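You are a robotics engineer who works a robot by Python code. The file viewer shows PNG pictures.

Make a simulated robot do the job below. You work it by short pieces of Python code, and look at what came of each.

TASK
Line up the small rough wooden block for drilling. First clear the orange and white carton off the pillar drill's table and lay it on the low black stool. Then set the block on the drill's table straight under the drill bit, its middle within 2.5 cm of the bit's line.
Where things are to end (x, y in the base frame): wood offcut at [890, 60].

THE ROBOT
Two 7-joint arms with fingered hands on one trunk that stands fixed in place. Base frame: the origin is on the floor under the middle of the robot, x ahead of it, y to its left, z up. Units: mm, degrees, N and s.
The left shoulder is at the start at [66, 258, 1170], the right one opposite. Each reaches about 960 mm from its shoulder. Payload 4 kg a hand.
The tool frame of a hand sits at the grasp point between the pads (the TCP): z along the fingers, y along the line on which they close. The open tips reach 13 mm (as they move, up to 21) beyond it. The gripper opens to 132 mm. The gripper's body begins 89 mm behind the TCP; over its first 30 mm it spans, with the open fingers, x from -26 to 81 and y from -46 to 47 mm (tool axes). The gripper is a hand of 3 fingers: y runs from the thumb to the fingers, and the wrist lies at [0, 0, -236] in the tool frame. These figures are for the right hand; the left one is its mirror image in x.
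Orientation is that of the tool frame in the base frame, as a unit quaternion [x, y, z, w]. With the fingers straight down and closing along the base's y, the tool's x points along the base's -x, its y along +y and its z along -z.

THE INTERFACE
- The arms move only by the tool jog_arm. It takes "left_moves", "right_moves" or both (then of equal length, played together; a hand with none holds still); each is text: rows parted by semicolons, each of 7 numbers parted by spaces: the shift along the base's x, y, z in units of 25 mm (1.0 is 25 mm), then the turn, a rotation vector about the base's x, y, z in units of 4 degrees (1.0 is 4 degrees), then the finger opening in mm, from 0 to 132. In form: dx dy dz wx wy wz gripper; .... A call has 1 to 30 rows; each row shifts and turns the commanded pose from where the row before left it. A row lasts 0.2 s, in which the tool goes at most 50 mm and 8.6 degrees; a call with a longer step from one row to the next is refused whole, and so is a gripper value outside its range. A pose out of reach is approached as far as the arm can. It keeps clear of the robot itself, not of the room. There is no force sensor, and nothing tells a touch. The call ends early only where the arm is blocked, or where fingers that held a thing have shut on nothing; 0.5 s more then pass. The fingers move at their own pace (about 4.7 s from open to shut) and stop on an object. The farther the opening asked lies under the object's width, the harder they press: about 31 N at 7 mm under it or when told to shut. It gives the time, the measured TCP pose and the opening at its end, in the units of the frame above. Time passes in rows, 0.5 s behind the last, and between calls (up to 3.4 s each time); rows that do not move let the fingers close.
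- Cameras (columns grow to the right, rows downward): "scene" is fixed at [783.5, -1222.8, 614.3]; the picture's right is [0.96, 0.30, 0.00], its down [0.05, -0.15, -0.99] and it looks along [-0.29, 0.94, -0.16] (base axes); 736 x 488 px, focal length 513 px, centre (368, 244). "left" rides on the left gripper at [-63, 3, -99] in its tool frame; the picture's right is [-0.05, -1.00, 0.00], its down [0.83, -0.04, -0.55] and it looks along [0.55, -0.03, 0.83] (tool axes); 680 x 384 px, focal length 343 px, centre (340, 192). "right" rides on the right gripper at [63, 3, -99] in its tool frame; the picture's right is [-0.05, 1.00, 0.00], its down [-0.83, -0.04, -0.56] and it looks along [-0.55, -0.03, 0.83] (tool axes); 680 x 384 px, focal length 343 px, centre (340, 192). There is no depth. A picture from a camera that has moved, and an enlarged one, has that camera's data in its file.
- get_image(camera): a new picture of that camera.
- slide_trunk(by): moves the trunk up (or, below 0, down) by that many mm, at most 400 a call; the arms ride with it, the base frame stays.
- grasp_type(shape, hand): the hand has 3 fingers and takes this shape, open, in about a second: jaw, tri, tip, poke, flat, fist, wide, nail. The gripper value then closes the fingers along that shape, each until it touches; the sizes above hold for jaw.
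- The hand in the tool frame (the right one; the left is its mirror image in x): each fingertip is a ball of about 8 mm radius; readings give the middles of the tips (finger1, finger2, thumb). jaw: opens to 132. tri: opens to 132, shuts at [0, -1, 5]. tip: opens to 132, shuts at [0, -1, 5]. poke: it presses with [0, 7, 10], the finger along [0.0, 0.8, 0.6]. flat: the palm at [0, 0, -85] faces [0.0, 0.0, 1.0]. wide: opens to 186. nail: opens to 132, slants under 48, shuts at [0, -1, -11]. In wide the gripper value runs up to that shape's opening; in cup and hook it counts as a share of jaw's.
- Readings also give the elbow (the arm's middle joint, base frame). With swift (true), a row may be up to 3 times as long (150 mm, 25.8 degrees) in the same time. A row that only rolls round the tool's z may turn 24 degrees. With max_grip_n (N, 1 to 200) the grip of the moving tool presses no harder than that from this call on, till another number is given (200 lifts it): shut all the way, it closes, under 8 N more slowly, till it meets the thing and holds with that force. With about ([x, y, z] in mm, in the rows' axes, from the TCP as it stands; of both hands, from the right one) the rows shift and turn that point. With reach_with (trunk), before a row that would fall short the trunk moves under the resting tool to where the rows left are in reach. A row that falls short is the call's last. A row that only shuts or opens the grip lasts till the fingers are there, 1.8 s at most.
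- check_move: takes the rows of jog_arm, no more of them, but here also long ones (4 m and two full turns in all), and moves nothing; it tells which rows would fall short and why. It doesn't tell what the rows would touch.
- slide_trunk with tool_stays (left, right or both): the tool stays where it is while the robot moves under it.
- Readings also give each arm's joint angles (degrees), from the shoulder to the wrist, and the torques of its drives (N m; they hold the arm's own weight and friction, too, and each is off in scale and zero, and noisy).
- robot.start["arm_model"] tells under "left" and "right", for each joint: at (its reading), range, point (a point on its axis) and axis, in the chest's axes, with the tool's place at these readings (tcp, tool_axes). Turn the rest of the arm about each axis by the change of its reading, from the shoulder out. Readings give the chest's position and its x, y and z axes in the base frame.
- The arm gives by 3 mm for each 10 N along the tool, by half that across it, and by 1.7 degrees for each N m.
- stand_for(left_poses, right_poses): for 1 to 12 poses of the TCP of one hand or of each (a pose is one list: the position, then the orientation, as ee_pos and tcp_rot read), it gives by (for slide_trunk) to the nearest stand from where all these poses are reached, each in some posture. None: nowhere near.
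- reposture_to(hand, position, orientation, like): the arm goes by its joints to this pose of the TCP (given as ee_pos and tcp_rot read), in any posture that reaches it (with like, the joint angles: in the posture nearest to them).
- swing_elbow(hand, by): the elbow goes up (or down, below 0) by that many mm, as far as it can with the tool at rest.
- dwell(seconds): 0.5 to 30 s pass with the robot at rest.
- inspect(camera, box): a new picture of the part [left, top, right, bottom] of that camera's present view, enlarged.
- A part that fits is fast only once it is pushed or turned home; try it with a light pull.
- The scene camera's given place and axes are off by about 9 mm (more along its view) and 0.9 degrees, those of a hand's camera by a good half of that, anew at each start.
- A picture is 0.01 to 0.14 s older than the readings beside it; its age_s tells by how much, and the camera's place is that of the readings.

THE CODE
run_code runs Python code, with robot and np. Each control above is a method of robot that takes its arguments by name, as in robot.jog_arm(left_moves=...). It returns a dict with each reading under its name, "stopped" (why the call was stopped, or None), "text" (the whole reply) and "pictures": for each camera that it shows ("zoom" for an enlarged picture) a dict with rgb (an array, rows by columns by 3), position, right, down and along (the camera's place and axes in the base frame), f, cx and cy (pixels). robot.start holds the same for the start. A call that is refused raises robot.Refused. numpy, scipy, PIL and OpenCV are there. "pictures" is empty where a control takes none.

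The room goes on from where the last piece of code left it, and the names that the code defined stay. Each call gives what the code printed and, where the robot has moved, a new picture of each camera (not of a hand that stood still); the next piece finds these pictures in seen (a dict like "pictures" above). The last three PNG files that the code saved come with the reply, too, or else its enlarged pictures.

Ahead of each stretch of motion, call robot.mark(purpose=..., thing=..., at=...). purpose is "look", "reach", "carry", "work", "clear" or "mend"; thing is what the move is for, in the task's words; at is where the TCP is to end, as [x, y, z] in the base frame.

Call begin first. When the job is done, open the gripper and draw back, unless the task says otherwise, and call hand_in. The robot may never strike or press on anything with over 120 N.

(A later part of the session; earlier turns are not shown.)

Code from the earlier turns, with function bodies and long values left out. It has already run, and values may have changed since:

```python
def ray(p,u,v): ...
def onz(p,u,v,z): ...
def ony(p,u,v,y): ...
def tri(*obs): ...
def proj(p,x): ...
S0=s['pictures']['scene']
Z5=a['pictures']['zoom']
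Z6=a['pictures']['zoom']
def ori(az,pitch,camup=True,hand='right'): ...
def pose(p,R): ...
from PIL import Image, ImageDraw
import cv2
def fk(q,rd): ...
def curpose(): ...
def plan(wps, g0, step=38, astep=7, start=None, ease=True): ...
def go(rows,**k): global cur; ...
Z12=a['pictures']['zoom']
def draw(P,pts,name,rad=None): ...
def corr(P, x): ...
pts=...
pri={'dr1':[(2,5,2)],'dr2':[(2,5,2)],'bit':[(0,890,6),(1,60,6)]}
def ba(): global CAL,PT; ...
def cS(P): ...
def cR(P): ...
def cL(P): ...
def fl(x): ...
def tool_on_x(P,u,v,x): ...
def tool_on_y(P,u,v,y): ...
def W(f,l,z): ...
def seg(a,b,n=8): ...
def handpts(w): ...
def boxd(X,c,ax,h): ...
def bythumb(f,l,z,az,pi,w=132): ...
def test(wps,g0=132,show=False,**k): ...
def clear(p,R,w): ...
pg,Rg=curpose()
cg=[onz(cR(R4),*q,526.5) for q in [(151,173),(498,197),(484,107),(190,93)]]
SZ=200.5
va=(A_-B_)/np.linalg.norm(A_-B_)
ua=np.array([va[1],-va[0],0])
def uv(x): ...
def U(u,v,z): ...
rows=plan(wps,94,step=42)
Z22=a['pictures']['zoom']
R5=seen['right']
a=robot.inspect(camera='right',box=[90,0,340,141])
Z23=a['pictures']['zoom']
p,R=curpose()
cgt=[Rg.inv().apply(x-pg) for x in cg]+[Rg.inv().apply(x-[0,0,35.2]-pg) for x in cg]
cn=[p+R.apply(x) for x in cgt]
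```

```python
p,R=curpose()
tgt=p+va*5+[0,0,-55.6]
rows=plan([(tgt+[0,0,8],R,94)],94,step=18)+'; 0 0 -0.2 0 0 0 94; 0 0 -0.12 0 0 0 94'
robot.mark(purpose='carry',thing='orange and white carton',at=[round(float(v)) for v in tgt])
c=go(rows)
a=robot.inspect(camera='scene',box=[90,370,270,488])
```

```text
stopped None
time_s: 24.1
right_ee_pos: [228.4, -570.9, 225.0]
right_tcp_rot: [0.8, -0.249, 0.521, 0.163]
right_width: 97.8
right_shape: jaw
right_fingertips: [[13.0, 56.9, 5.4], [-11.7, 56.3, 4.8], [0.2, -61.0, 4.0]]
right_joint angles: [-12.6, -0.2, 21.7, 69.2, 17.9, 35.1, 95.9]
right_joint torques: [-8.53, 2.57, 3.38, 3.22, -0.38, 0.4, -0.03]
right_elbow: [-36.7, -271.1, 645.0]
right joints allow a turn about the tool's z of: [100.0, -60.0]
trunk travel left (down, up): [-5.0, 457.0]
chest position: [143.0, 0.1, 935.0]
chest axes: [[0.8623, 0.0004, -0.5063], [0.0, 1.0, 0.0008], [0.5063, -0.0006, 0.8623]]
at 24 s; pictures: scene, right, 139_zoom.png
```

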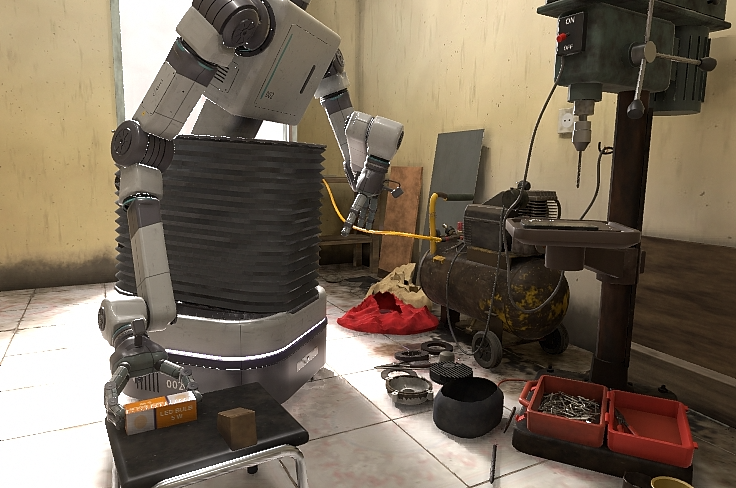

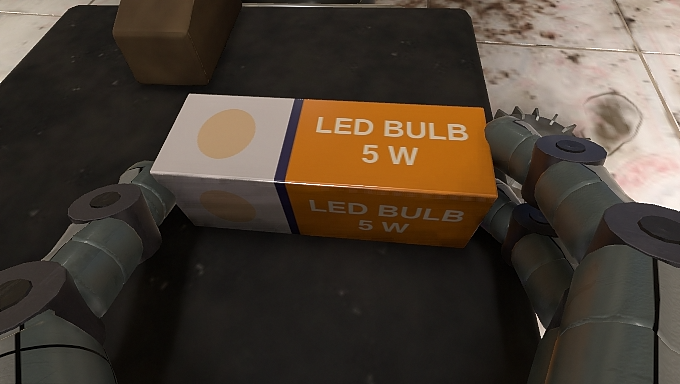

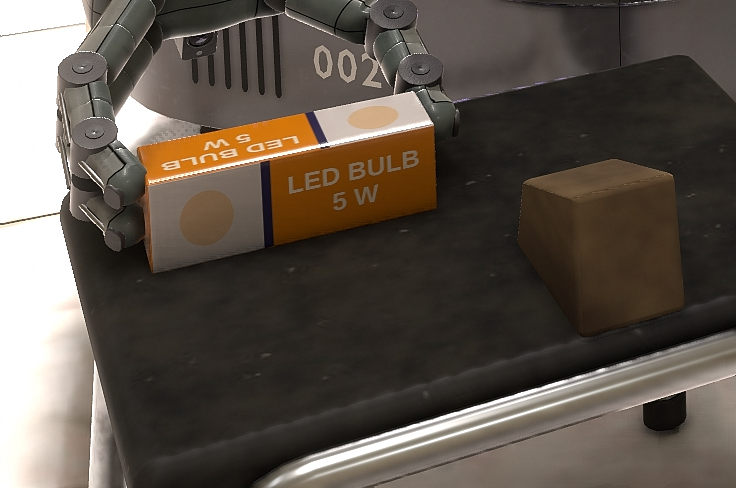

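```python
R6=seen['right']
a=robot.inspect(camera='right',box=[80,0,280,113]);Z24=a['pictures']['zoom']
print(tri((cR(R6),139,84),(cL(Z6),322,226)),tri((cR(R6),209,86),(cL(Z6),367,302),(cS(Z5),195,232)))
draw(cR(Z24),[PT[k] for k in ('b1','b2','b5')],'a.png')
p,R=curpose();pc,Rc=p,R
cn=np.array([p+R.apply(x) for x in cgt]);cc0=cn.mean(0);print(uv(cc0),cn[4:,2])
e1=cn[0]-cn[1];e1[2]=0;e1/=np.linalg.norm(e1);e2=np.cross(e1,[0,0,1])
def clear2(p,R,w):
    H=handpts(w);H2=handpts(132);H=np.vstack([H,H2[H2[:,2]<-45]]);X=p+R.apply(H[:,:3]);r_=H[:,3]
    return dict(carton=round((boxd(X,cc0,np.c_[e2,e1,[0,0,1]],np.array([17.7,52,17.6]))-r_).min()),block=round((boxd(X,U(67,32.3,224.5),np.c_[ua,va,[0,0,1]],np.array([40,19,24]))-r_).min()),stool=round((X[:,2]-r_).min()-SZ))
wps=[(p+[0,0,42]-ua*6,ori(-35,25),122),(U(-20,5,276),ori(-38,27),100),(U(12,32.3,262),ori(-39.5,28),80)]
rows=plan(wps+[(U(66,32.3,225.5),ori(-39.5,28),64)],122,step=18)
gs=[float(x.split()[-1]) for x in rows.split(';')]
for p_,R_,g in zip(plan.last[0][1:],plan.last[1][1:],gs): print(uv(p_),g,clear2(p_,R_,g))
print(robot.check_move(right_moves=rows)['text'])
```

```text
(array([ 356.7, -534.3,  203.4]), [0.2, 0.2]) (array([ 332.6, -564.2,  201.7]), [0.9, 0.5, 0.8])
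[-38.3 -57.  219.1] [201.49 201.45 201.58 201.62]
[-50.  -59.2 237.3] 122.0 {'carton': 5, 'block': 69, 'stool': 15}
[-52.6 -59.2 258.5] 122.0 {'carton': 13, 'block': 72, 'stool': 36}
[-54.1 -57.  268. ] 120.7 {'carton': 16, 'block': 74, 'stool': 46}
[-50.3 -44.8 271.7] 115.0 {'carton': 13, 'block': 69, 'stool': 49}
[-40.9 -24.7 274.3] 109.3 {'carton': 15, 'block': 59, 'stool': 51}
[-28.4  -4.4 275.7] 103.6 {'carton': 16, 'block': 46, 'stool': 52}
[-15.    9.3 275.5] 96.9 {'carton': 17, 'block': 35, 'stool': 51}
[ -0.9  21.5 269.9] 88.5 {'carton': 17, 'block': 25, 'stool': 45}
[ 11.9  32.2 262.1] 80.1 {'carton': 14, 'block': 23, 'stool': 37}
[ 24.9  38.4 253.7] 75.5 {'carton': 13, 'block': 13, 'stool': 29}
[ 40.6  39.  243.6] 70.9 {'carton': 11, 'block': 10, 'stool': 18}
[ 57.6  35.4 231.9] 66.3 {'carton': 8, 'block': 12, 'stool': 7}
[ 66.   32.3 225.5] 64.0 {'carton': 6, 'block': 13, 'stool': 0}
every row is in reach
right fingertips at the last pose, as now bent (base frame): [[346.0, -624.0, 232.0], [338.0, -616.0, 211.0], [415.0, -528.0, 222.0]]
at 24 s; pictures: scene, a.png
```

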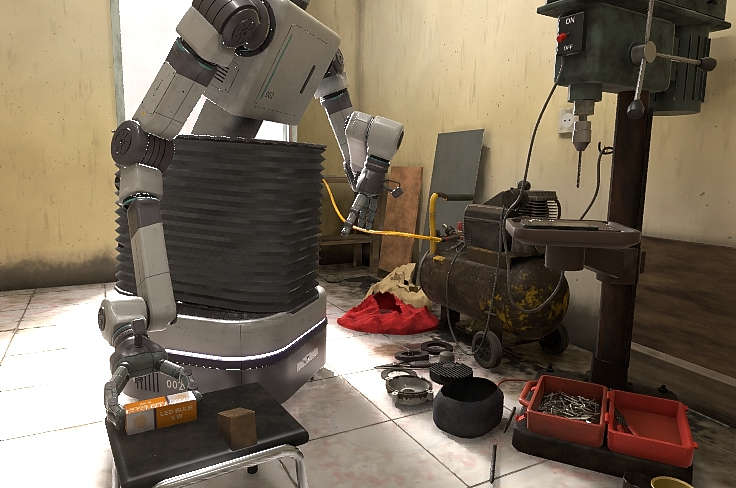

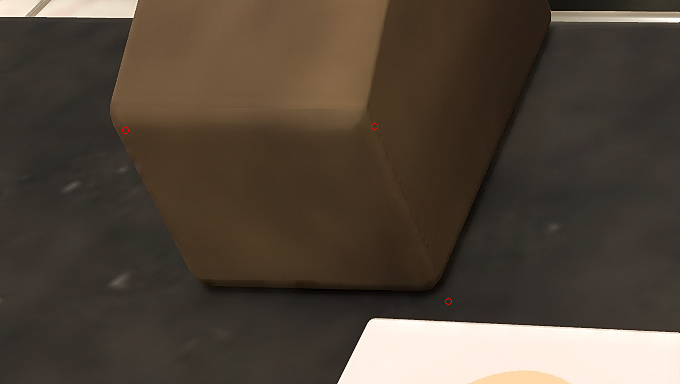

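```python
robot.mark(purpose='clear',thing='orange and white carton',at=[224,-567,269])
c=go('0 0 0 0 0 0 122')
if c['right_width']>116:
    wps=[(pc+[0,0,44]-ua*6,ori(-35,25),122),(U(-20,10,279),ori(-38,28),104),(U(14,33.5,265),ori(-39.5,30),84)]
    rows=plan(wps,122,step=22)
    robot.mark(purpose='reach',thing='small rough wooden block',at=[round(float(v)) for v in U(68,33.5,227)])
    c=go(rows)
```

```text
stopped None
time_s: 25.5
right_ee_pos: [228.0, -570.7, 224.6]
right_tcp_rot: [0.8, -0.249, 0.521, 0.163]
right_width: 120.8
right_shape: jaw
right_fingertips: [[12.6, 69.3, 4.9], [-12.3, 69.3, 4.9], [-0.1, -70.6, 4.5]]
right_joint angles: [-12.6, -0.2, 21.7, 69.2, 17.9, 35.1, 95.9]
right_joint torques: [-7.92, 3.27, 3.84, 3.91, -0.5, 0.81, -0.07]
right_elbow: [-36.7, -271.1, 645.0]
right joints allow a turn about the tool's z of: [100.0, -60.0]
trunk travel left (down, up): [-5.0, 457.0]
chest position: [143.0, 0.0, 935.0]
chest axes: [[0.8623, 0.0004, -0.5065], [0.0, 1.0, 0.0009], [0.5065, -0.0008, 0.8623]]
stopped None
time_s: 29.3
right_ee_pos: [337.1, -540.0, 264.4]
right_tcp_rot: [0.816, -0.292, 0.469, 0.169]
right_width: 88.2
right_shape: jaw
right_fingertips: [[12.5, 51.2, 5.3], [-12.0, 51.9, 5.4], [-1.2, -52.5, 4.2]]
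right_joint angles: [-17.8, 4.6, 19.4, 100.7, 103.6, 15.2, 16.5]
right_joint torques: [-6.48, 3.4, 3.84, 6.61, -0.3, 0.25, -0.08]
right_elbow: [-56.1, -294.2, 669.5]
right joints allow a turn about the tool's z of: [220.0, -210.0]
trunk travel left (down, up): [-5.0, 457.0]
chest position: [142.9, -0.2, 935.5]
chest axes: [[0.8626, 0.0005, -0.5058], [0.0001, 1.0, 0.001], [0.5058, -0.0009, 0.8626]]
at 29 s; pictures: scene, right
```

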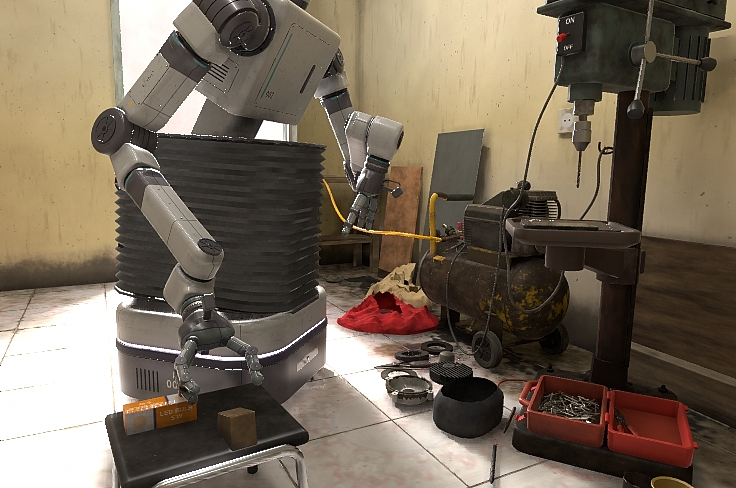

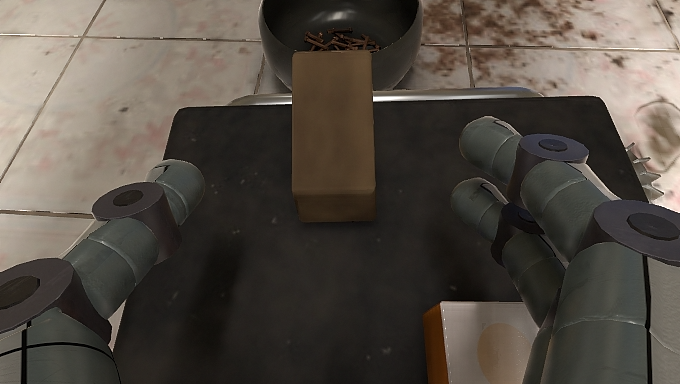

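```python
R7=seen['right']
a=robot.inspect(camera='right',box=[160,35,510,233]);Z25=a['pictures']['zoom']
print(uv(onz(cR(R7),299,222,202)),uv(onz(cR(R7),377,221,202)))
print(uv(onz(cR(R7),291,192,228.5)),uv(onz(cR(R7),376,190,228.5)))
print(uv(onz(cR(R7),292,52,249.5)),uv(onz(cR(R7),372,51,249.5)))
for o in [((cR(R7),293,53),(cS(Z5),427,130),(cL(Z6),645,91)),((cR(R7),371,52),(cS(Z5),284,170)),((cR(R7),299,221),(cL(Z6),322,226)),((cR(R7),376,220),(cS(Z5),195,232),(cL(Z6),367,302))]:
    x,e=tri(*o);print(uv(x),e)
```

```text
[ 27.7  53.6 202. ] [ 26.9  13.6 202. ]
[ 31.8  53.6 228.5] [ 31.4  15.4 228.5]
[ 96.3  52.4 249.5] [ 94.6  14.2 249.5]
[ 96.7  51.4 249. ] [0.7, 0.3, 0.7]
[ 96.3  15.  247.6] [0.6, 0.6]
[ 27.1  53.2 204.8] [0.1, 0.1]
[ 27.9  13.5 201. ] [0.5, 0.2, 0.4]
at 29 s; pictures: 147_zoom.png
```

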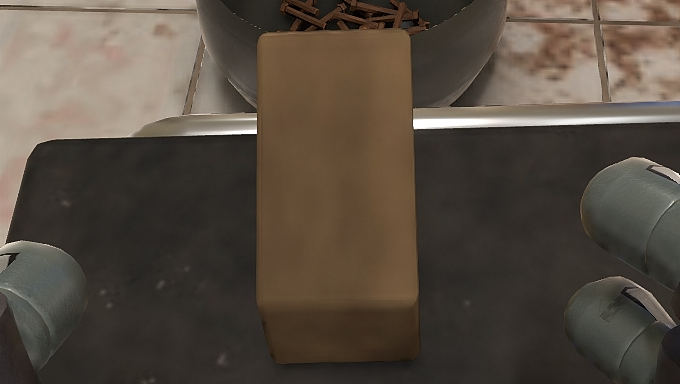

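```python
BC=U(67,33,201)
gp=U(66,33,227);print(gp,clear2(gp,ori(-40.5,30),64))
rows=plan([(gp,ori(-40.5,30),62)],84,step=15)
robot.mark(purpose='reach',thing='small rough wooden block',at=[round(float(v)) for v in gp])
c=go(rows+'; 0 0 0 0 0 0 28; 0 0 0 0 0 0 28',max_grip_n=20)
a=robot.inspect(camera='scene',box=[100,350,310,488])
```

```text
[ 374.14 -573.43  227.  ] {'carton': 10, 'block': 13, 'stool': 1}
stopped None
time_s: 31.8
right_ee_pos: [372.9, -573.6, 226.7]
right_tcp_rot: [0.813, -0.296, 0.47, 0.172]
right_width: 36.5
right_shape: jaw
right_fingertips: [[11.6, 25.6, 3.9], [-12.4, 26.0, 4.6], [0.0, -24.9, 2.5]]
right_joint angles: [-7.5, 7.1, 19.9, 88.6, 97.3, 13.9, 22.3]
right_joint torques: [-3.15, 4.65, 4.19, 6.71, -0.43, 0.29, 0.02]
right_elbow: [-6.0, -309.7, 632.9]
right joints allow a turn about the tool's z of: [220.0, -220.0]
trunk travel left (down, up): [-5.0, 457.0]
chest position: [143.2, -0.2, 935.4]
chest axes: [[0.8625, 0.0006, -0.5061], [0.0, 1.0, 0.0011], [0.5061, -0.0009, 0.8625]]
at 32 s; pictures: scene, right, 149_zoom.png
```

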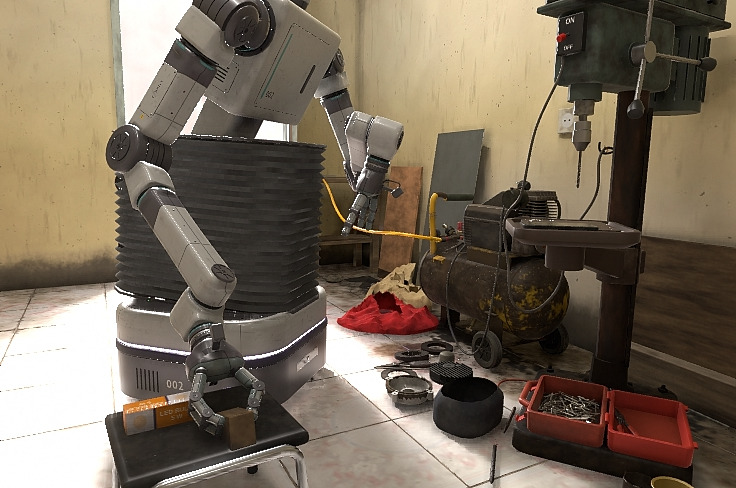

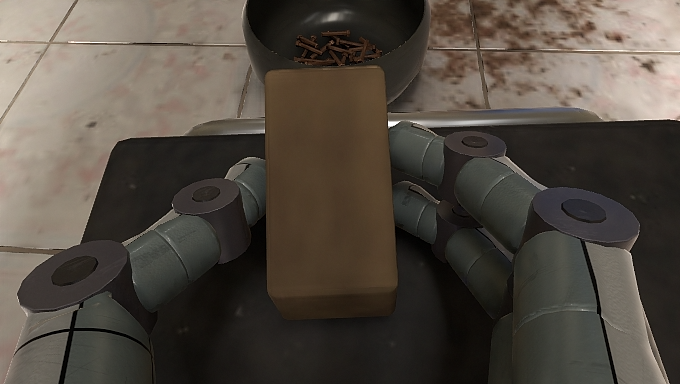

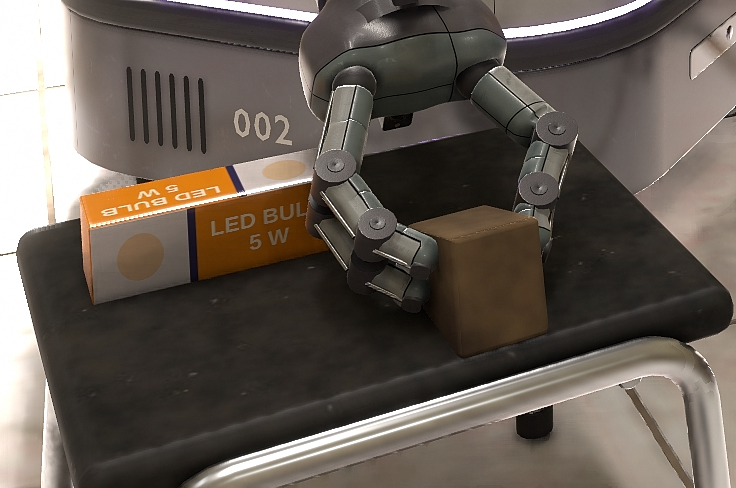

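```python
R8=seen['right'];pb,Rb=curpose()
print([uv(onz(cR(R8),u,v,z)) for u,v,z in [(264,70,249),(384,66,249),(266,296,228.5),(399,291,228.5),(281,320,202),(392,317,202)]])
BIT=np.array([890,59.5,0]);az=51;fw=np.array([np.cos(np.radians(az)),np.sin(np.radians(az)),0])
def Bp(f,z): return BIT+fw*(f-2)+[0,0,z]
wps=[(pb+ua*4+[0,0,50],ori(-40,30),28),([530,-480,455],ori(2,30),28),([700,-200,575],ori(43,30),28),(Bp(-125,560),ori(az,30),28)]
rows=plan(wps,28,step=42)
print(len(rows.split(';')))
for p_,R_ in list(zip(*plan.last))[-9:]: print(p_.round(),clear(p_,R_,132))
ck=robot.check_move(right_moves=rows)['text'];print(ck)
if ck.startswith('every row'):
    robot.mark(purpose='carry',thing='small rough wooden block',at=[889,58,517])
    c=go(rows)
    a=robot.inspect(camera='scene',box=[500,160,620,240]);Z26=a['pictures']['zoom']
```

```text
[array([ 94.6,  50. , 249. ]), array([ 93.7,  12.4, 249. ]), array([ 29. ,  49.8, 228.5]), array([ 28.9,  12.3, 228.5]), array([ 25.4,  50.4, 202. ]), array([ 25.1,  12. , 202. ])]
21
[ 640. -308.  554.] {'cable': 317, 'bit': 400, 'chuck': 400, 'carton': 392, 'table': 42}
[ 660. -269.  566.] {'cable': 279, 'bit': 365, 'chuck': 363, 'carton': 357, 'table': 54}
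[ 681. -232.  573.] {'cable': 241, 'bit': 330, 'chuck': 328, 'carton': 323, 'table': 61}
[ 702. -196.  575.] {'cable': 205, 'bit': 296, 'chuck': 295, 'carton': 288, 'table': 63}
[ 725. -162.  575.] {'cable': 166, 'bit': 259, 'chuck': 260, 'carton': 250, 'table': 63}
[ 749. -127.  574.] {'cable': 127, 'bit': 222, 'chuck': 226, 'carton': 211, 'table': 62}
[773. -92. 570.] {'cable': 87, 'bit': 185, 'chuck': 193, 'carton': 171, 'table': 58}
[798. -57. 564.] {'cable': 47, 'bit': 147, 'chuck': 159, 'carton': 130, 'table': 52}
[810. -39. 560.] {'cable': 28, 'bit': 126, 'chuck': 145, 'carton': 110, 'table': 48}
right hand would fall short: row 21 (row 21: joint 2, 5 at its end (1 is at the shoulder); short by 17.0 mm and 1.0 degrees; another posture of the arm reaches the last pose; with reach_with the robot looks for a place from which the rows are in reach)
right fingertips at the last pose, as now bent (base frame): [[835.0, -47.0, 568.0], [828.0, -57.0, 547.0], [792.0, -21.0, 558.0]]
at 32 s; pictures: scene
```

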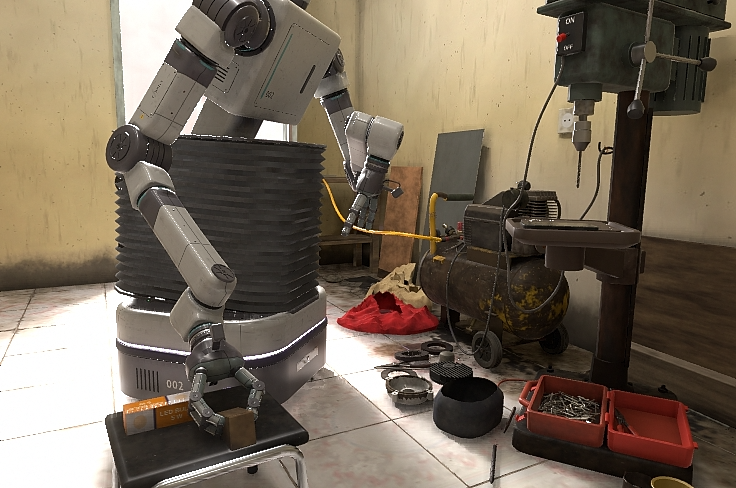

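```python
def rowto(p0,R0_,p1_,R1_,g):
    return ' '.join('%.4f'%v for v in list((np.array(p1_)-p0)/25)+list(np.degrees((R1_*R0_.inv()).as_rotvec())/4))+' %.1f'%g
def tail(az):
    R=ori(az,30);return '; '+rowto(Bp(-125,560),R,Bp(-50,531),R,28)+'; '+rowto(Bp(-50,531),R,Bp(12,515),R,28)
lift=(pb+ua*4+[0,0,50],ori(-40,30),28);end=(Bp(-125,560),ori(az,30),28)
cands={
'a':[lift,([520,-540,440],ori(25,30),28),([700,-220,575],ori(51,30),28),end],
'b':[lift,([480,-580,450],ori(30,30),28),([690,-250,575],ori(55,30),28),end],
'c':[lift,([560,-560,430],ori(5,30),28),([760,-250,570],ori(44,30),28),end],
'd':[lift,([470,-580,520],ori(0,30),28),([690,-260,590],ori(50,30),28),end],
'e':[lift,([540,-480,440],ori(-20,30),28),([720,-200,575],ori(25,30),28),end],
'f':[lift,([620,-560,420],ori(20,30),28),([790,-250,570],ori(55,30),28),end],
}
RW={}
for k,w in cands.items():
    RW[k]=plan(w,28,step=44);print(k,len(RW[k].split(';')),robot.check_move(right_moves=RW[k]+tail(az))['text'].split('\n')[0])
print(robot.check_move(right_moves=RW['a']).keys())
```

```text
a 27 every row is in reach
Traceback (most recent call last):
  File "code35", line 17, in <module>
    RW[k]=plan(w,28,step=44);print(k,len(RW[k].split(';')),robot.check_move(right_moves=RW[k]+tail(az))['text'].split('\n')[0])
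                                                           ~~~~~~~~~~~~~~~~^^^^^^^^^^^^^^^^^^^^^^^^^^^^
Refused: the rows must be a list of 1 to 30 entries
at 32 s; pictures: scene
```

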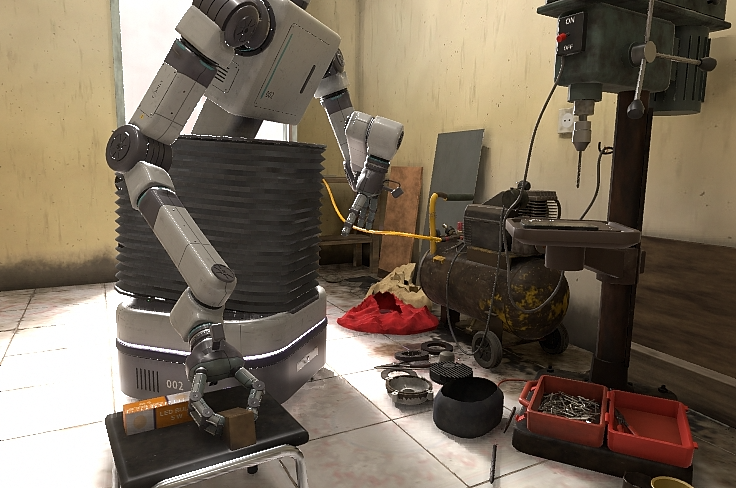

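```python
cands['g']=[lift,([525,-510,448],ori(14,30),28),([700,-210,575],ori(47,30),28),end]
cands['h']=[lift,([522,-525,444],ori(20,30),28),([700,-215,575],ori(50,30),28),end]
for k in 'cdefgh':
    RW[k]=plan(cands[k],28,step=46,astep=8)
    try: print(k,len(RW[k].split(';')),robot.check_move(right_moves=RW[k]+tail(az))['text'].split('\n')[0])
    except robot.Refused as e: print(k,e)
RW['a']=plan(cands['a'],28,step=46,astep=8)
print(len(RW['a'].split(';')),robot.check_move(right_moves=RW['a']+tail(az)+'; -6 -8 3 0 0 0 60')['text'])
for p_,R_ in list(zip(*plan.last))[:6]: print(p_.round(),clear2(p_,R_,64))
for p_,R_ in list(zip(*plan.last))[-7:]: print(p_.round(),clear(p_,R_,132))
```

```text
c 23 right hand would fall short: row 23, 24, 25 (row 23: joint 2, 5 at its end (1 is at the shoulder); short by 18.0 mm and 1.0 degrees; another posture of the arm reaches the last pose; with reach_with the robot looks for a place from which the rows are in reach)
d 26 right hand would fall short: row 26, 27, 28 (row 26: joint 2, 5 at its end (1 is at the shoulder); short by 16.0 mm and 0.0 degrees; another posture of the arm reaches the last pose; with reach_with the robot looks for a place from which the rows are in reach)
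e 21 right hand would fall short: row 11, 12, 13, 14, 15, 16, 17 (row 11: joint 5 at its end (1 is at the shoulder); short by 18.0 mm and 2.0 degrees; another posture of the arm reaches the last pose; with reach_with the robot looks for a place from which the rows are in reach)
f 26 every row is in reach
g 23 right hand would fall short: row 23, 24, 25 (row 23: joint 2, 5 at its end (1 is at the shoulder); short by 17.0 mm and 0.0 degrees; another posture of the arm reaches the last pose; with reach_with the robot looks for a place from which the rows are in reach)
h 25 every row is in reach
26 every row is in reach
right fingertips at the last pose, as now bent (base frame): [[771.0, -140.0, 598.0], [765.0, -150.0, 577.0], [728.0, -114.0, 588.0]]
[ 373. -574.  227.] {'carton': 9, 'block': 13, 'stool': 1}
[ 374. -575.  249.] {'carton': 30, 'block': 13, 'stool': 24}
[ 377. -576.  284.] {'carton': 63, 'block': 20, 'stool': 59}
[ 385. -575.  309.] {'carton': 87, 'block': 38, 'stool': 84}
[ 396. -573.  331.] {'carton': 108, 'block': 57, 'stool': 105}
[ 411. -571.  350.] {'carton': 128, 'block': 77, 'stool': 125}
[ 693. -232.  575.] {'cable': 249, 'bit': 336, 'chuck': 332, 'carton': 329, 'table': 63}
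[ 714. -197.  575.] {'cable': 210, 'bit': 298, 'chuck': 297, 'carton': 291, 'table': 63}
[ 734. -162.  574.] {'cable': 170, 'bit': 260, 'chuck': 261, 'carton': 252, 'table': 63}
[ 756. -127.  573.] {'cable': 129, 'bit': 222, 'chuck': 224, 'carton': 212, 'table': 61}
[777. -92. 570.] {'cable': 88, 'bit': 185, 'chuck': 189, 'carton': 172, 'table': 58}
[799. -57. 564.] {'cable': 48, 'bit': 145, 'chuck': 158, 'carton': 131, 'table': 52}
[810. -39. 560.] {'cable': 28, 'bit': 126, 'chuck': 145, 'carton': 110, 'table': 48}
at 32 s; pictures: scene
```

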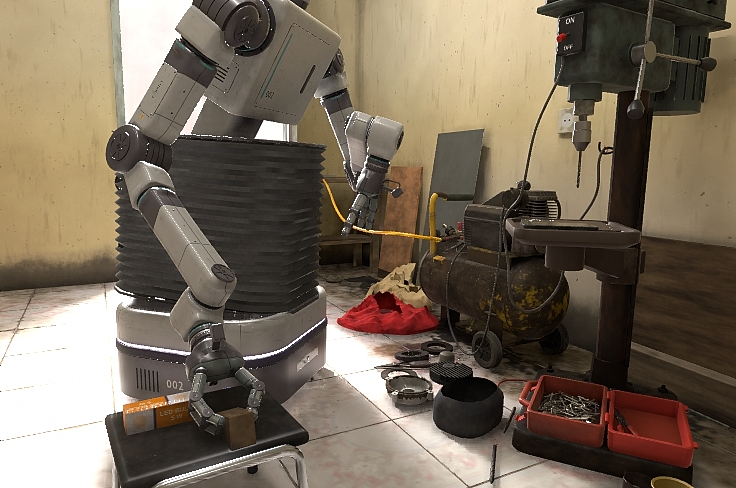

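```python
robot.mark(purpose='carry',thing='small rough wooden block',at=[889,58,517])
c=go(RW['a'])
a=robot.inspect(camera='scene',box=[480,150,620,243]);Z26=a['pictures']['zoom']
```

```text
stopped None
time_s: 38.2
right_ee_pos: [809.3, -39.8, 560.2]
right_tcp_rot: [0.782, 0.371, 0.451, -0.217]
right_width: 36.1
right_shape: jaw
right_fingertips: [[11.6, 25.6, 3.9], [-12.5, 24.0, 5.4], [0.0, -24.9, 2.5]]
right_joint angles: [60.3, 27.5, -45.2, 97.2, 49.8, -39.9, 79.1]
right_joint torques: [16.73, 0.71, 8.07, 8.2, -0.9, 1.0, 0.01]
right_elbow: [348.3, -395.0, 656.2]
right joints allow a turn about the tool's z of: [130.0, -360.0]
trunk travel left (down, up): [-5.0, 457.0]
chest position: [144.7, -0.8, 933.3]
chest axes: [[0.8606, 0.0003, -0.5093], [0.0001, 1.0, 0.0007], [0.5093, -0.0006, 0.8606]]
at 38 s; pictures: scene, right, 164_zoom.png
```

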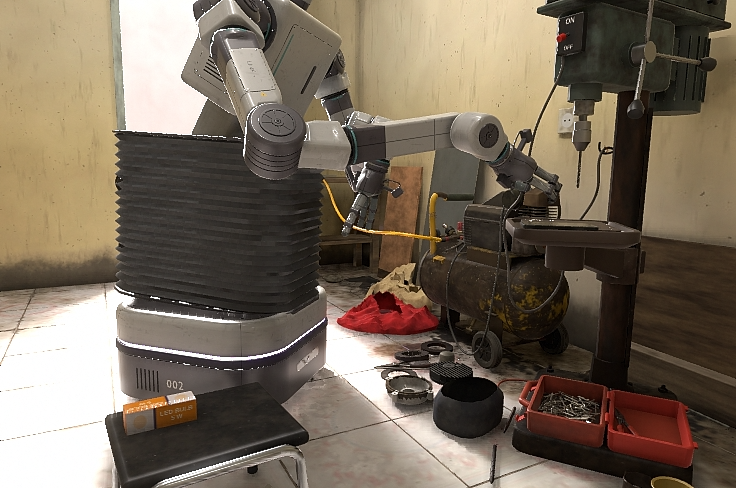

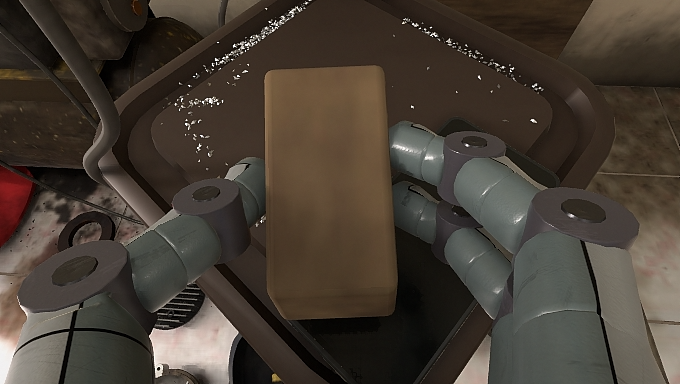

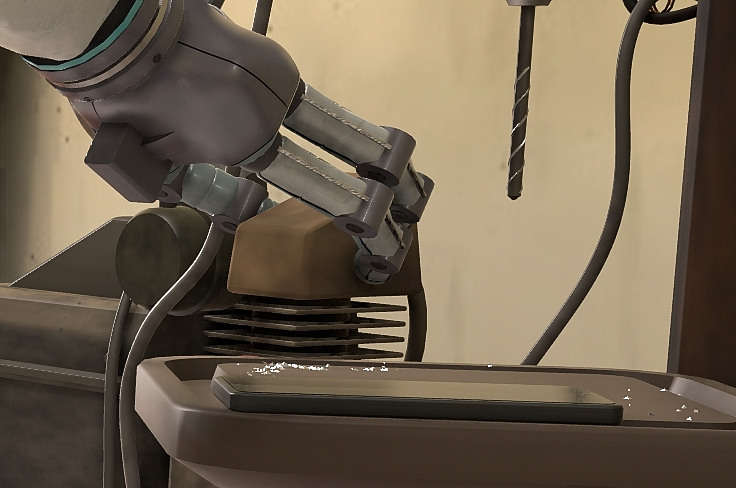

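```python
lf=np.array([-fw[1],fw[0],0]);Rp=ori(az,30)
tg=Bp(2.5,516.5)+lf*1
wps=[(Bp(-62,533),Rp,28),(Bp(-8,526)+lf,Rp,28),(tg+[0,0,4],Rp,28)]
rows=plan(wps,28,step=20)+'; 0 0 -0.16 0 0 0 28'
for p_,R_ in zip(*plan.last): print(p_.round(),clear(p_,R_,120),clear(p_,R_,40)['bit'])
ck=robot.check_move(right_moves=rows)['text'];print(ck)
if ck.startswith('every row'):
    robot.mark(purpose='carry',thing='small rough wooden block',at=[round(float(v)) for v in tg])
    c=go(rows)
    a=robot.inspect(camera='scene',box=[510,160,630,240]);Z27=a['pictures']['zoom']
```

```text
[809. -40. 560.] {'cable': 29, 'bit': 122, 'chuck': 142, 'carton': 108, 'table': 47} 102
[816. -32. 554.] {'cable': 22, 'bit': 114, 'chuck': 137, 'carton': 97, 'table': 41} 93
[829. -16. 544.] {'cable': 14, 'bit': 99, 'chuck': 117, 'carton': 75, 'table': 31} 76
[842.   0. 536.] {'cable': 12, 'bit': 86, 'chuck': 96, 'carton': 53, 'table': 23} 61
[856.  17. 531.] {'cable': 15, 'bit': 75, 'chuck': 76, 'carton': 31, 'table': 18} 48
[870.  35. 529.] {'cable': 21, 'bit': 66, 'chuck': 54, 'carton': 8, 'table': 16} 38
[883.  53. 526.] {'cable': 31, 'bit': 46, 'chuck': 35, 'carton': -12, 'table': 13} 34
[890.  61. 520.] {'cable': 33, 'bit': 36, 'chuck': 28, 'carton': -18, 'table': 7} 34
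every row is in reach
right fingertips at the last pose, as now bent (base frame): [[915.0, 53.0, 525.0], [908.0, 45.0, 503.0], [872.0, 80.0, 515.0]]
stopped None
time_s: 40.1
right_ee_pos: [890.8, 62.6, 517.3]
right_tcp_rot: [0.782, 0.373, 0.451, -0.215]
right_width: 36.1
right_shape: jaw
right_fingertips: [[11.6, 25.6, 3.9], [-12.5, 25.7, 4.7], [0.0, -24.9, 2.5]]
right_joint angles: [73.0, 6.8, -50.3, 64.6, 53.1, -32.7, 69.0]
right_joint torques: [19.29, -2.79, 5.46, 7.7, -0.74, 0.47, 0.03]
right_elbow: [419.6, -274.3, 678.5]
right joints allow a turn about the tool's z of: [130.0, -360.0]
trunk travel left (down, up): [-5.0, 457.0]
chest position: [144.9, -0.3, 933.3]
chest axes: [[0.8606, 0.0, -0.5093], [0.0001, 1.0, 0.0], [0.5093, -0.0001, 0.8606]]
at 40 s; pictures: scene, right, 168_zoom.png
```

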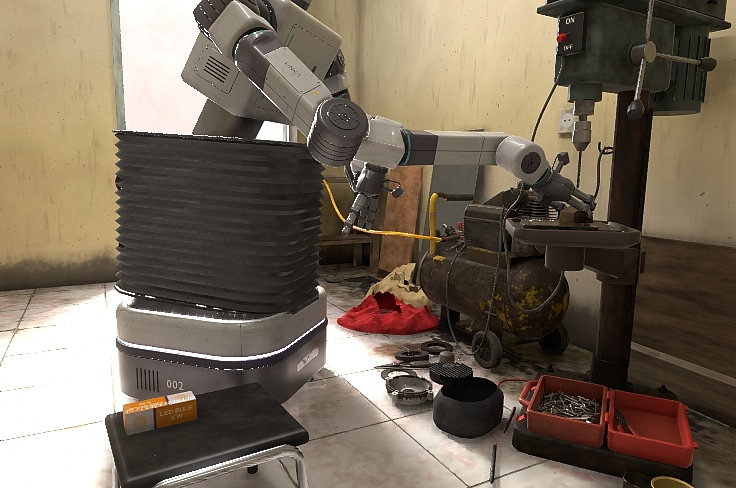

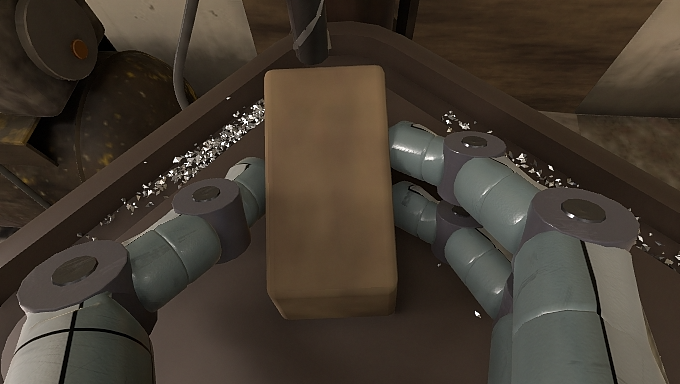

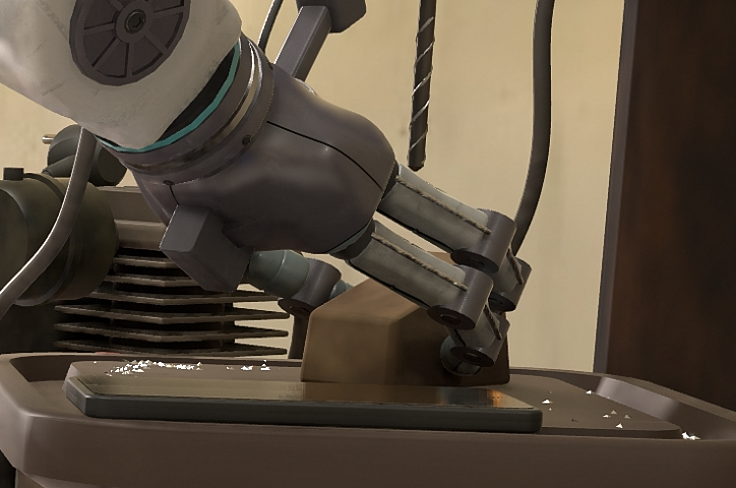

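```python
R9=seen['right'];p,R=curpose()
print('bit',tri((cR(R9),311,62),(cS(Z27),417,170),(cR(Z12),425,95)))
bc=p+R.apply(Rb.inv().apply(U(64.7,31.1,201.4)-pb));print('block bottom middle',bc)
print('rear left bottom',tri((cR(R9),283,320),(cS(Z27),301,381)),'carton bottom was',PT['bfl'])
rows=plan([(p-fw*45+[0,0,12],R,66),(p-fw*120-lf*12+[0,0,48],R,66),(p-fw*250-lf*35+[0,0,85],R,66)],66,step=30)
for p_,R_ in zip(*plan.last): print(p_.round(),clear(p_,R_,120),clear(p_,R_,66)['bit'])
print(robot.check_move(right_moves=rows)['text'])
a=robot.inspect(camera='scene',box=[550,195,610,235])
```

```text
bit (array([889.3,  58.2, 571.7]), [1.1, 1.0, 0.2])
block bottom middle [891.22  61.6  492.  ]
rear left bottom (array([852.3,  41.2, 492.1]), [1.2, 1.2]) carton bottom was [814.47 107.98 491.81]
[891.  63. 517.] {'cable': 33, 'bit': 34, 'chuck': 28, 'carton': -21, 'table': 4} 34
[880.  50. 521.] {'cable': 29, 'bit': 50, 'chuck': 40, 'carton': -10, 'table': 8} 45
[861.  25. 530.] {'cable': 16, 'bit': 71, 'chuck': 67, 'carton': 22, 'table': 17} 50
[845.  -1. 545.] {'cable': 12, 'bit': 85, 'chuck': 94, 'carton': 53, 'table': 32} 65
[831. -27. 560.] {'cable': 20, 'bit': 105, 'chuck': 124, 'carton': 86, 'table': 47} 89
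[815. -54. 572.] {'cable': 41, 'bit': 128, 'chuck': 146, 'carton': 118, 'table': 59} 115
[800. -82. 582.] {'cable': 69, 'bit': 156, 'chuck': 163, 'carton': 151, 'table': 69} 144
[ 784. -110.  592.] {'cable': 99, 'bit': 185, 'chuck': 185, 'carton': 184, 'table': 78} 175
[ 769. -139.  599.] {'cable': 131, 'bit': 215, 'chuck': 211, 'carton': 216, 'table': 86} 207
[ 761. -154.  602.] {'cable': 147, 'bit': 231, 'chuck': 225, 'carton': 233, 'table': 89} 223
every row is in reach
right fingertips at the last pose, as now bent (base frame): [[785.0, -163.0, 610.0], [779.0, -172.0, 588.0], [742.0, -137.0, 600.0]]
at 40 s; pictures: scene, 171_zoom.png
```

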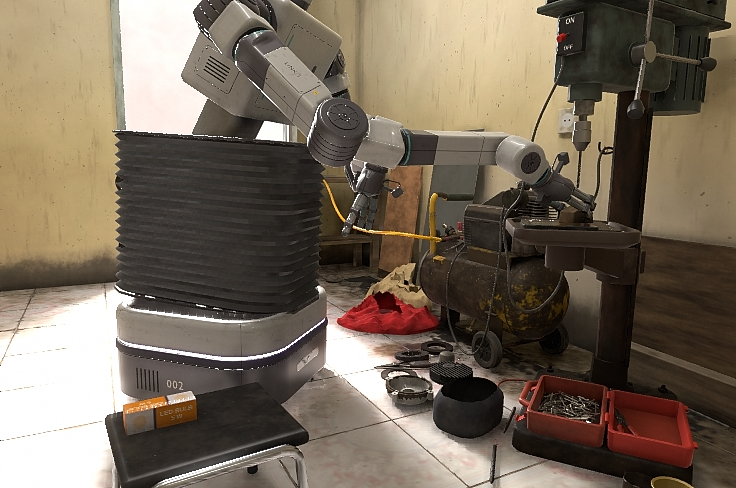

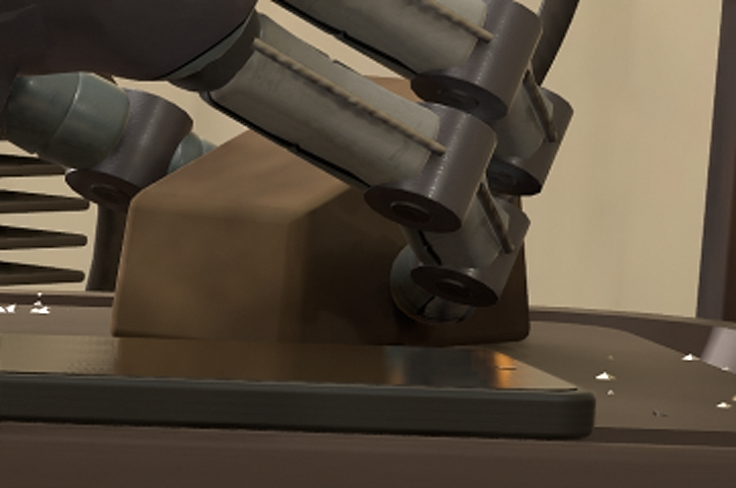

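```python
endp=p-fw*250-lf*40+[0,0,75]
robot.mark(purpose='clear',thing='small rough wooden block',at=[round(float(v)) for v in endp])
c=go('0 0 0 0 0 0 62')
if c['right_width']>56:
    rows=plan([(p-fw*48-lf*2+[0,0,12],R,64),(p-fw*120-lf*16+[0,0,44],ori(51,28),68),(endp,ori(52,14),80)],62,step=30)
    ck=robot.check_move(right_moves=rows)['text'];print(ck)
    print([clear(p_,R_,120)['table'] for p_,R_ in zip(*plan.last)])
    if ck.startswith('every row'):
        c=go(rows)
        a=robot.inspect(camera='scene',box=[520,170,640,250]);Z28=a['pictures']['zoom']
```

```text
stopped None
time_s: 42.2
right_ee_pos: [890.2, 62.2, 515.9]
right_tcp_rot: [0.783, 0.372, 0.451, -0.213]
right_width: 61.0
right_shape: jaw
right_fingertips: [[12.3, 37.4, 4.9], [-12.6, 39.5, 5.2], [0.7, -40.0, 3.5]]
right_joint angles: [72.9, 6.9, -50.3, 64.9, 52.8, -32.8, 69.2]
right_joint torques: [19.99, -3.18, 5.76, 8.1, -0.76, 0.63, 0.06]
right_elbow: [422.3, -276.9, 677.2]
right joints allow a turn about the tool's z of: [130.0, -360.0]
trunk travel left (down, up): [-5.0, 457.0]
chest position: [145.1, -1.6, 933.8]
chest axes: [[0.8604, 0.0, -0.5096], [0.0, 1.0, 0.0], [0.5096, 0.0, 0.8604]]
every row is in reach
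right fingertips at the last pose, as now bent (base frame): [[799.0, -174.0, 603.0], [796.0, -180.0, 580.0], [735.0, -130.0, 592.0]]
[3, 7, 16, 29, 44, 54, 63, 71, 77, 80]
stopped None
time_s: 44.9
right_ee_pos: [764.7, -158.2, 592.6]
right_tcp_rot: [0.707, 0.345, 0.555, -0.271]
right_width: 77.7
right_shape: jaw
right_fingertips: [[12.0, 47.0, 4.8], [-12.1, 47.2, 5.0], [0.0, -48.9, 3.7]]
right_joint angles: [47.9, 47.8, -33.6, 107.9, 91.9, -23.9, 45.7]
right_joint torques: [13.42, 6.65, 8.55, 6.36, -0.49, 0.56, -0.01]
right_elbow: [269.8, -500.0, 695.0]
right joints allow a turn about the tool's z of: [170.0, -210.0]
trunk travel left (down, up): [-5.0, 457.0]
chest position: [145.6, -2.2, 933.2]
chest axes: [[0.8613, 0.0005, -0.5082], [0.0001, 1.0, 0.0012], [0.5082, -0.0011, 0.8613]]
at 45 s; pictures: scene, right, 176_zoom.png
```

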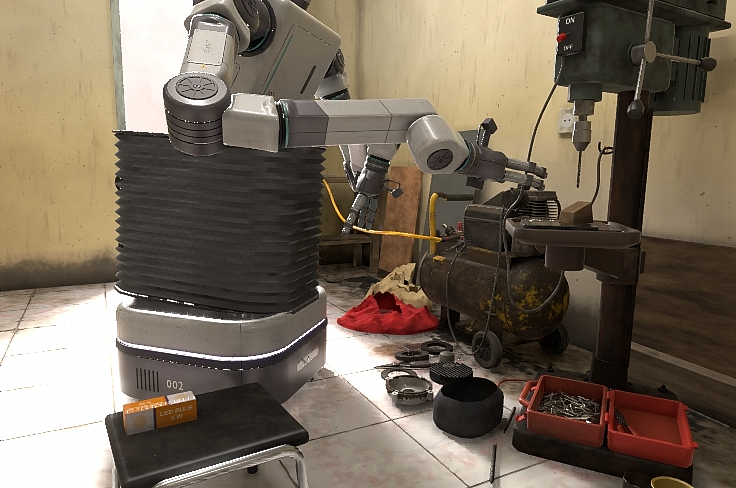

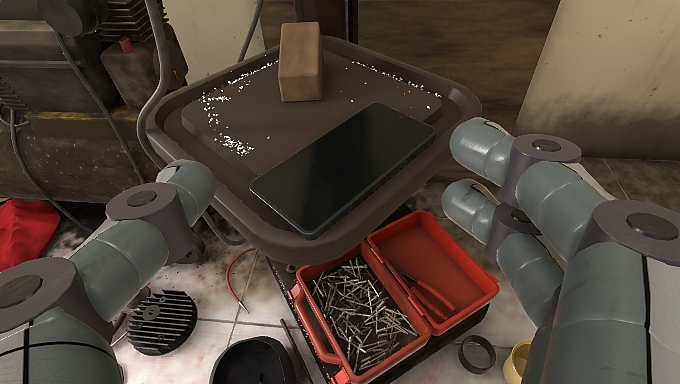

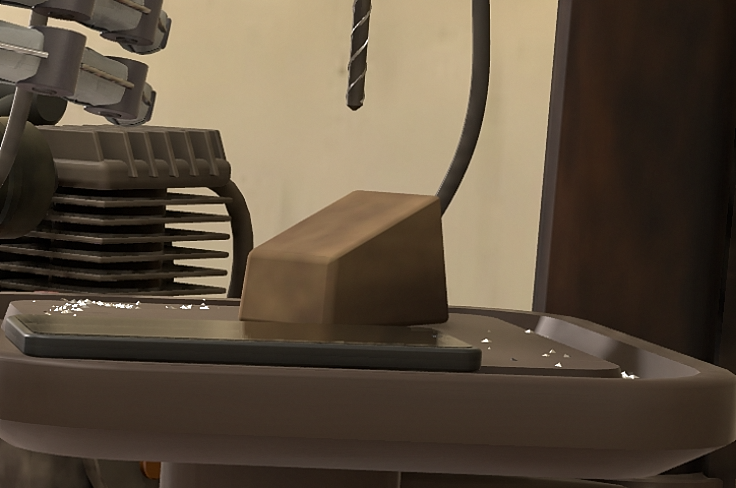

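```python
R10=seen['right']
a1=tri((cR(R10),281,102),(cS(Z28),239,320));a2=tri((cR(R10),319,22),(cS(Z28),439,196));a3=tri((cR(R10),278,77),(cS(Z28),248,253))
print(a1,a2,a3,'top middle',(a2[0]+a3[0])/2)
Sf=seen['scene']['rgb'].astype(float);d=np.abs(cv2.GaussianBlur(Sf,(3,3),0)-cv2.GaussianBlur(S0['rgb'].astype(float),(3,3),0)).max(2)
Image.fromarray(np.clip(d*4,0,255).astype(np.uint8)).save('d.png')
Image.fromarray(robot.inspect(camera='scene',box=[90,360,330,488])['pictures']['zoom']['rgb']).save('e.png')
```

```text
(array([852. ,  46.6, 490.4]), [1.7, 1.7]) (array([922.7,  73.2, 538.9]), [0.7, 0.7]) (array([853.8,  46.9, 516.1]), [1.5, 1.5]) top middle [888.25  60.05 527.5 ]
at 45 s; pictures: d.png, e.png
```

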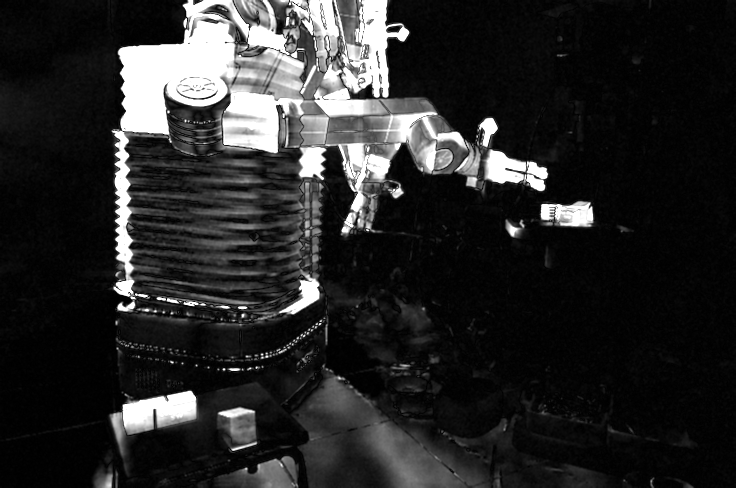

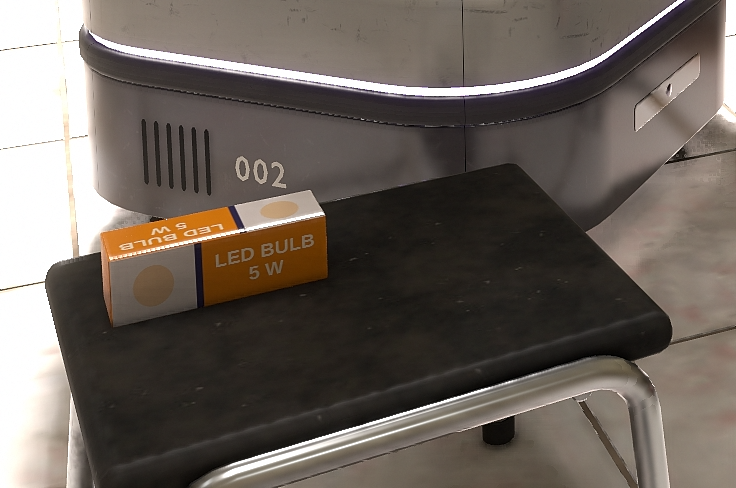

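Request:
hand_in()

```text
Handed in.
```

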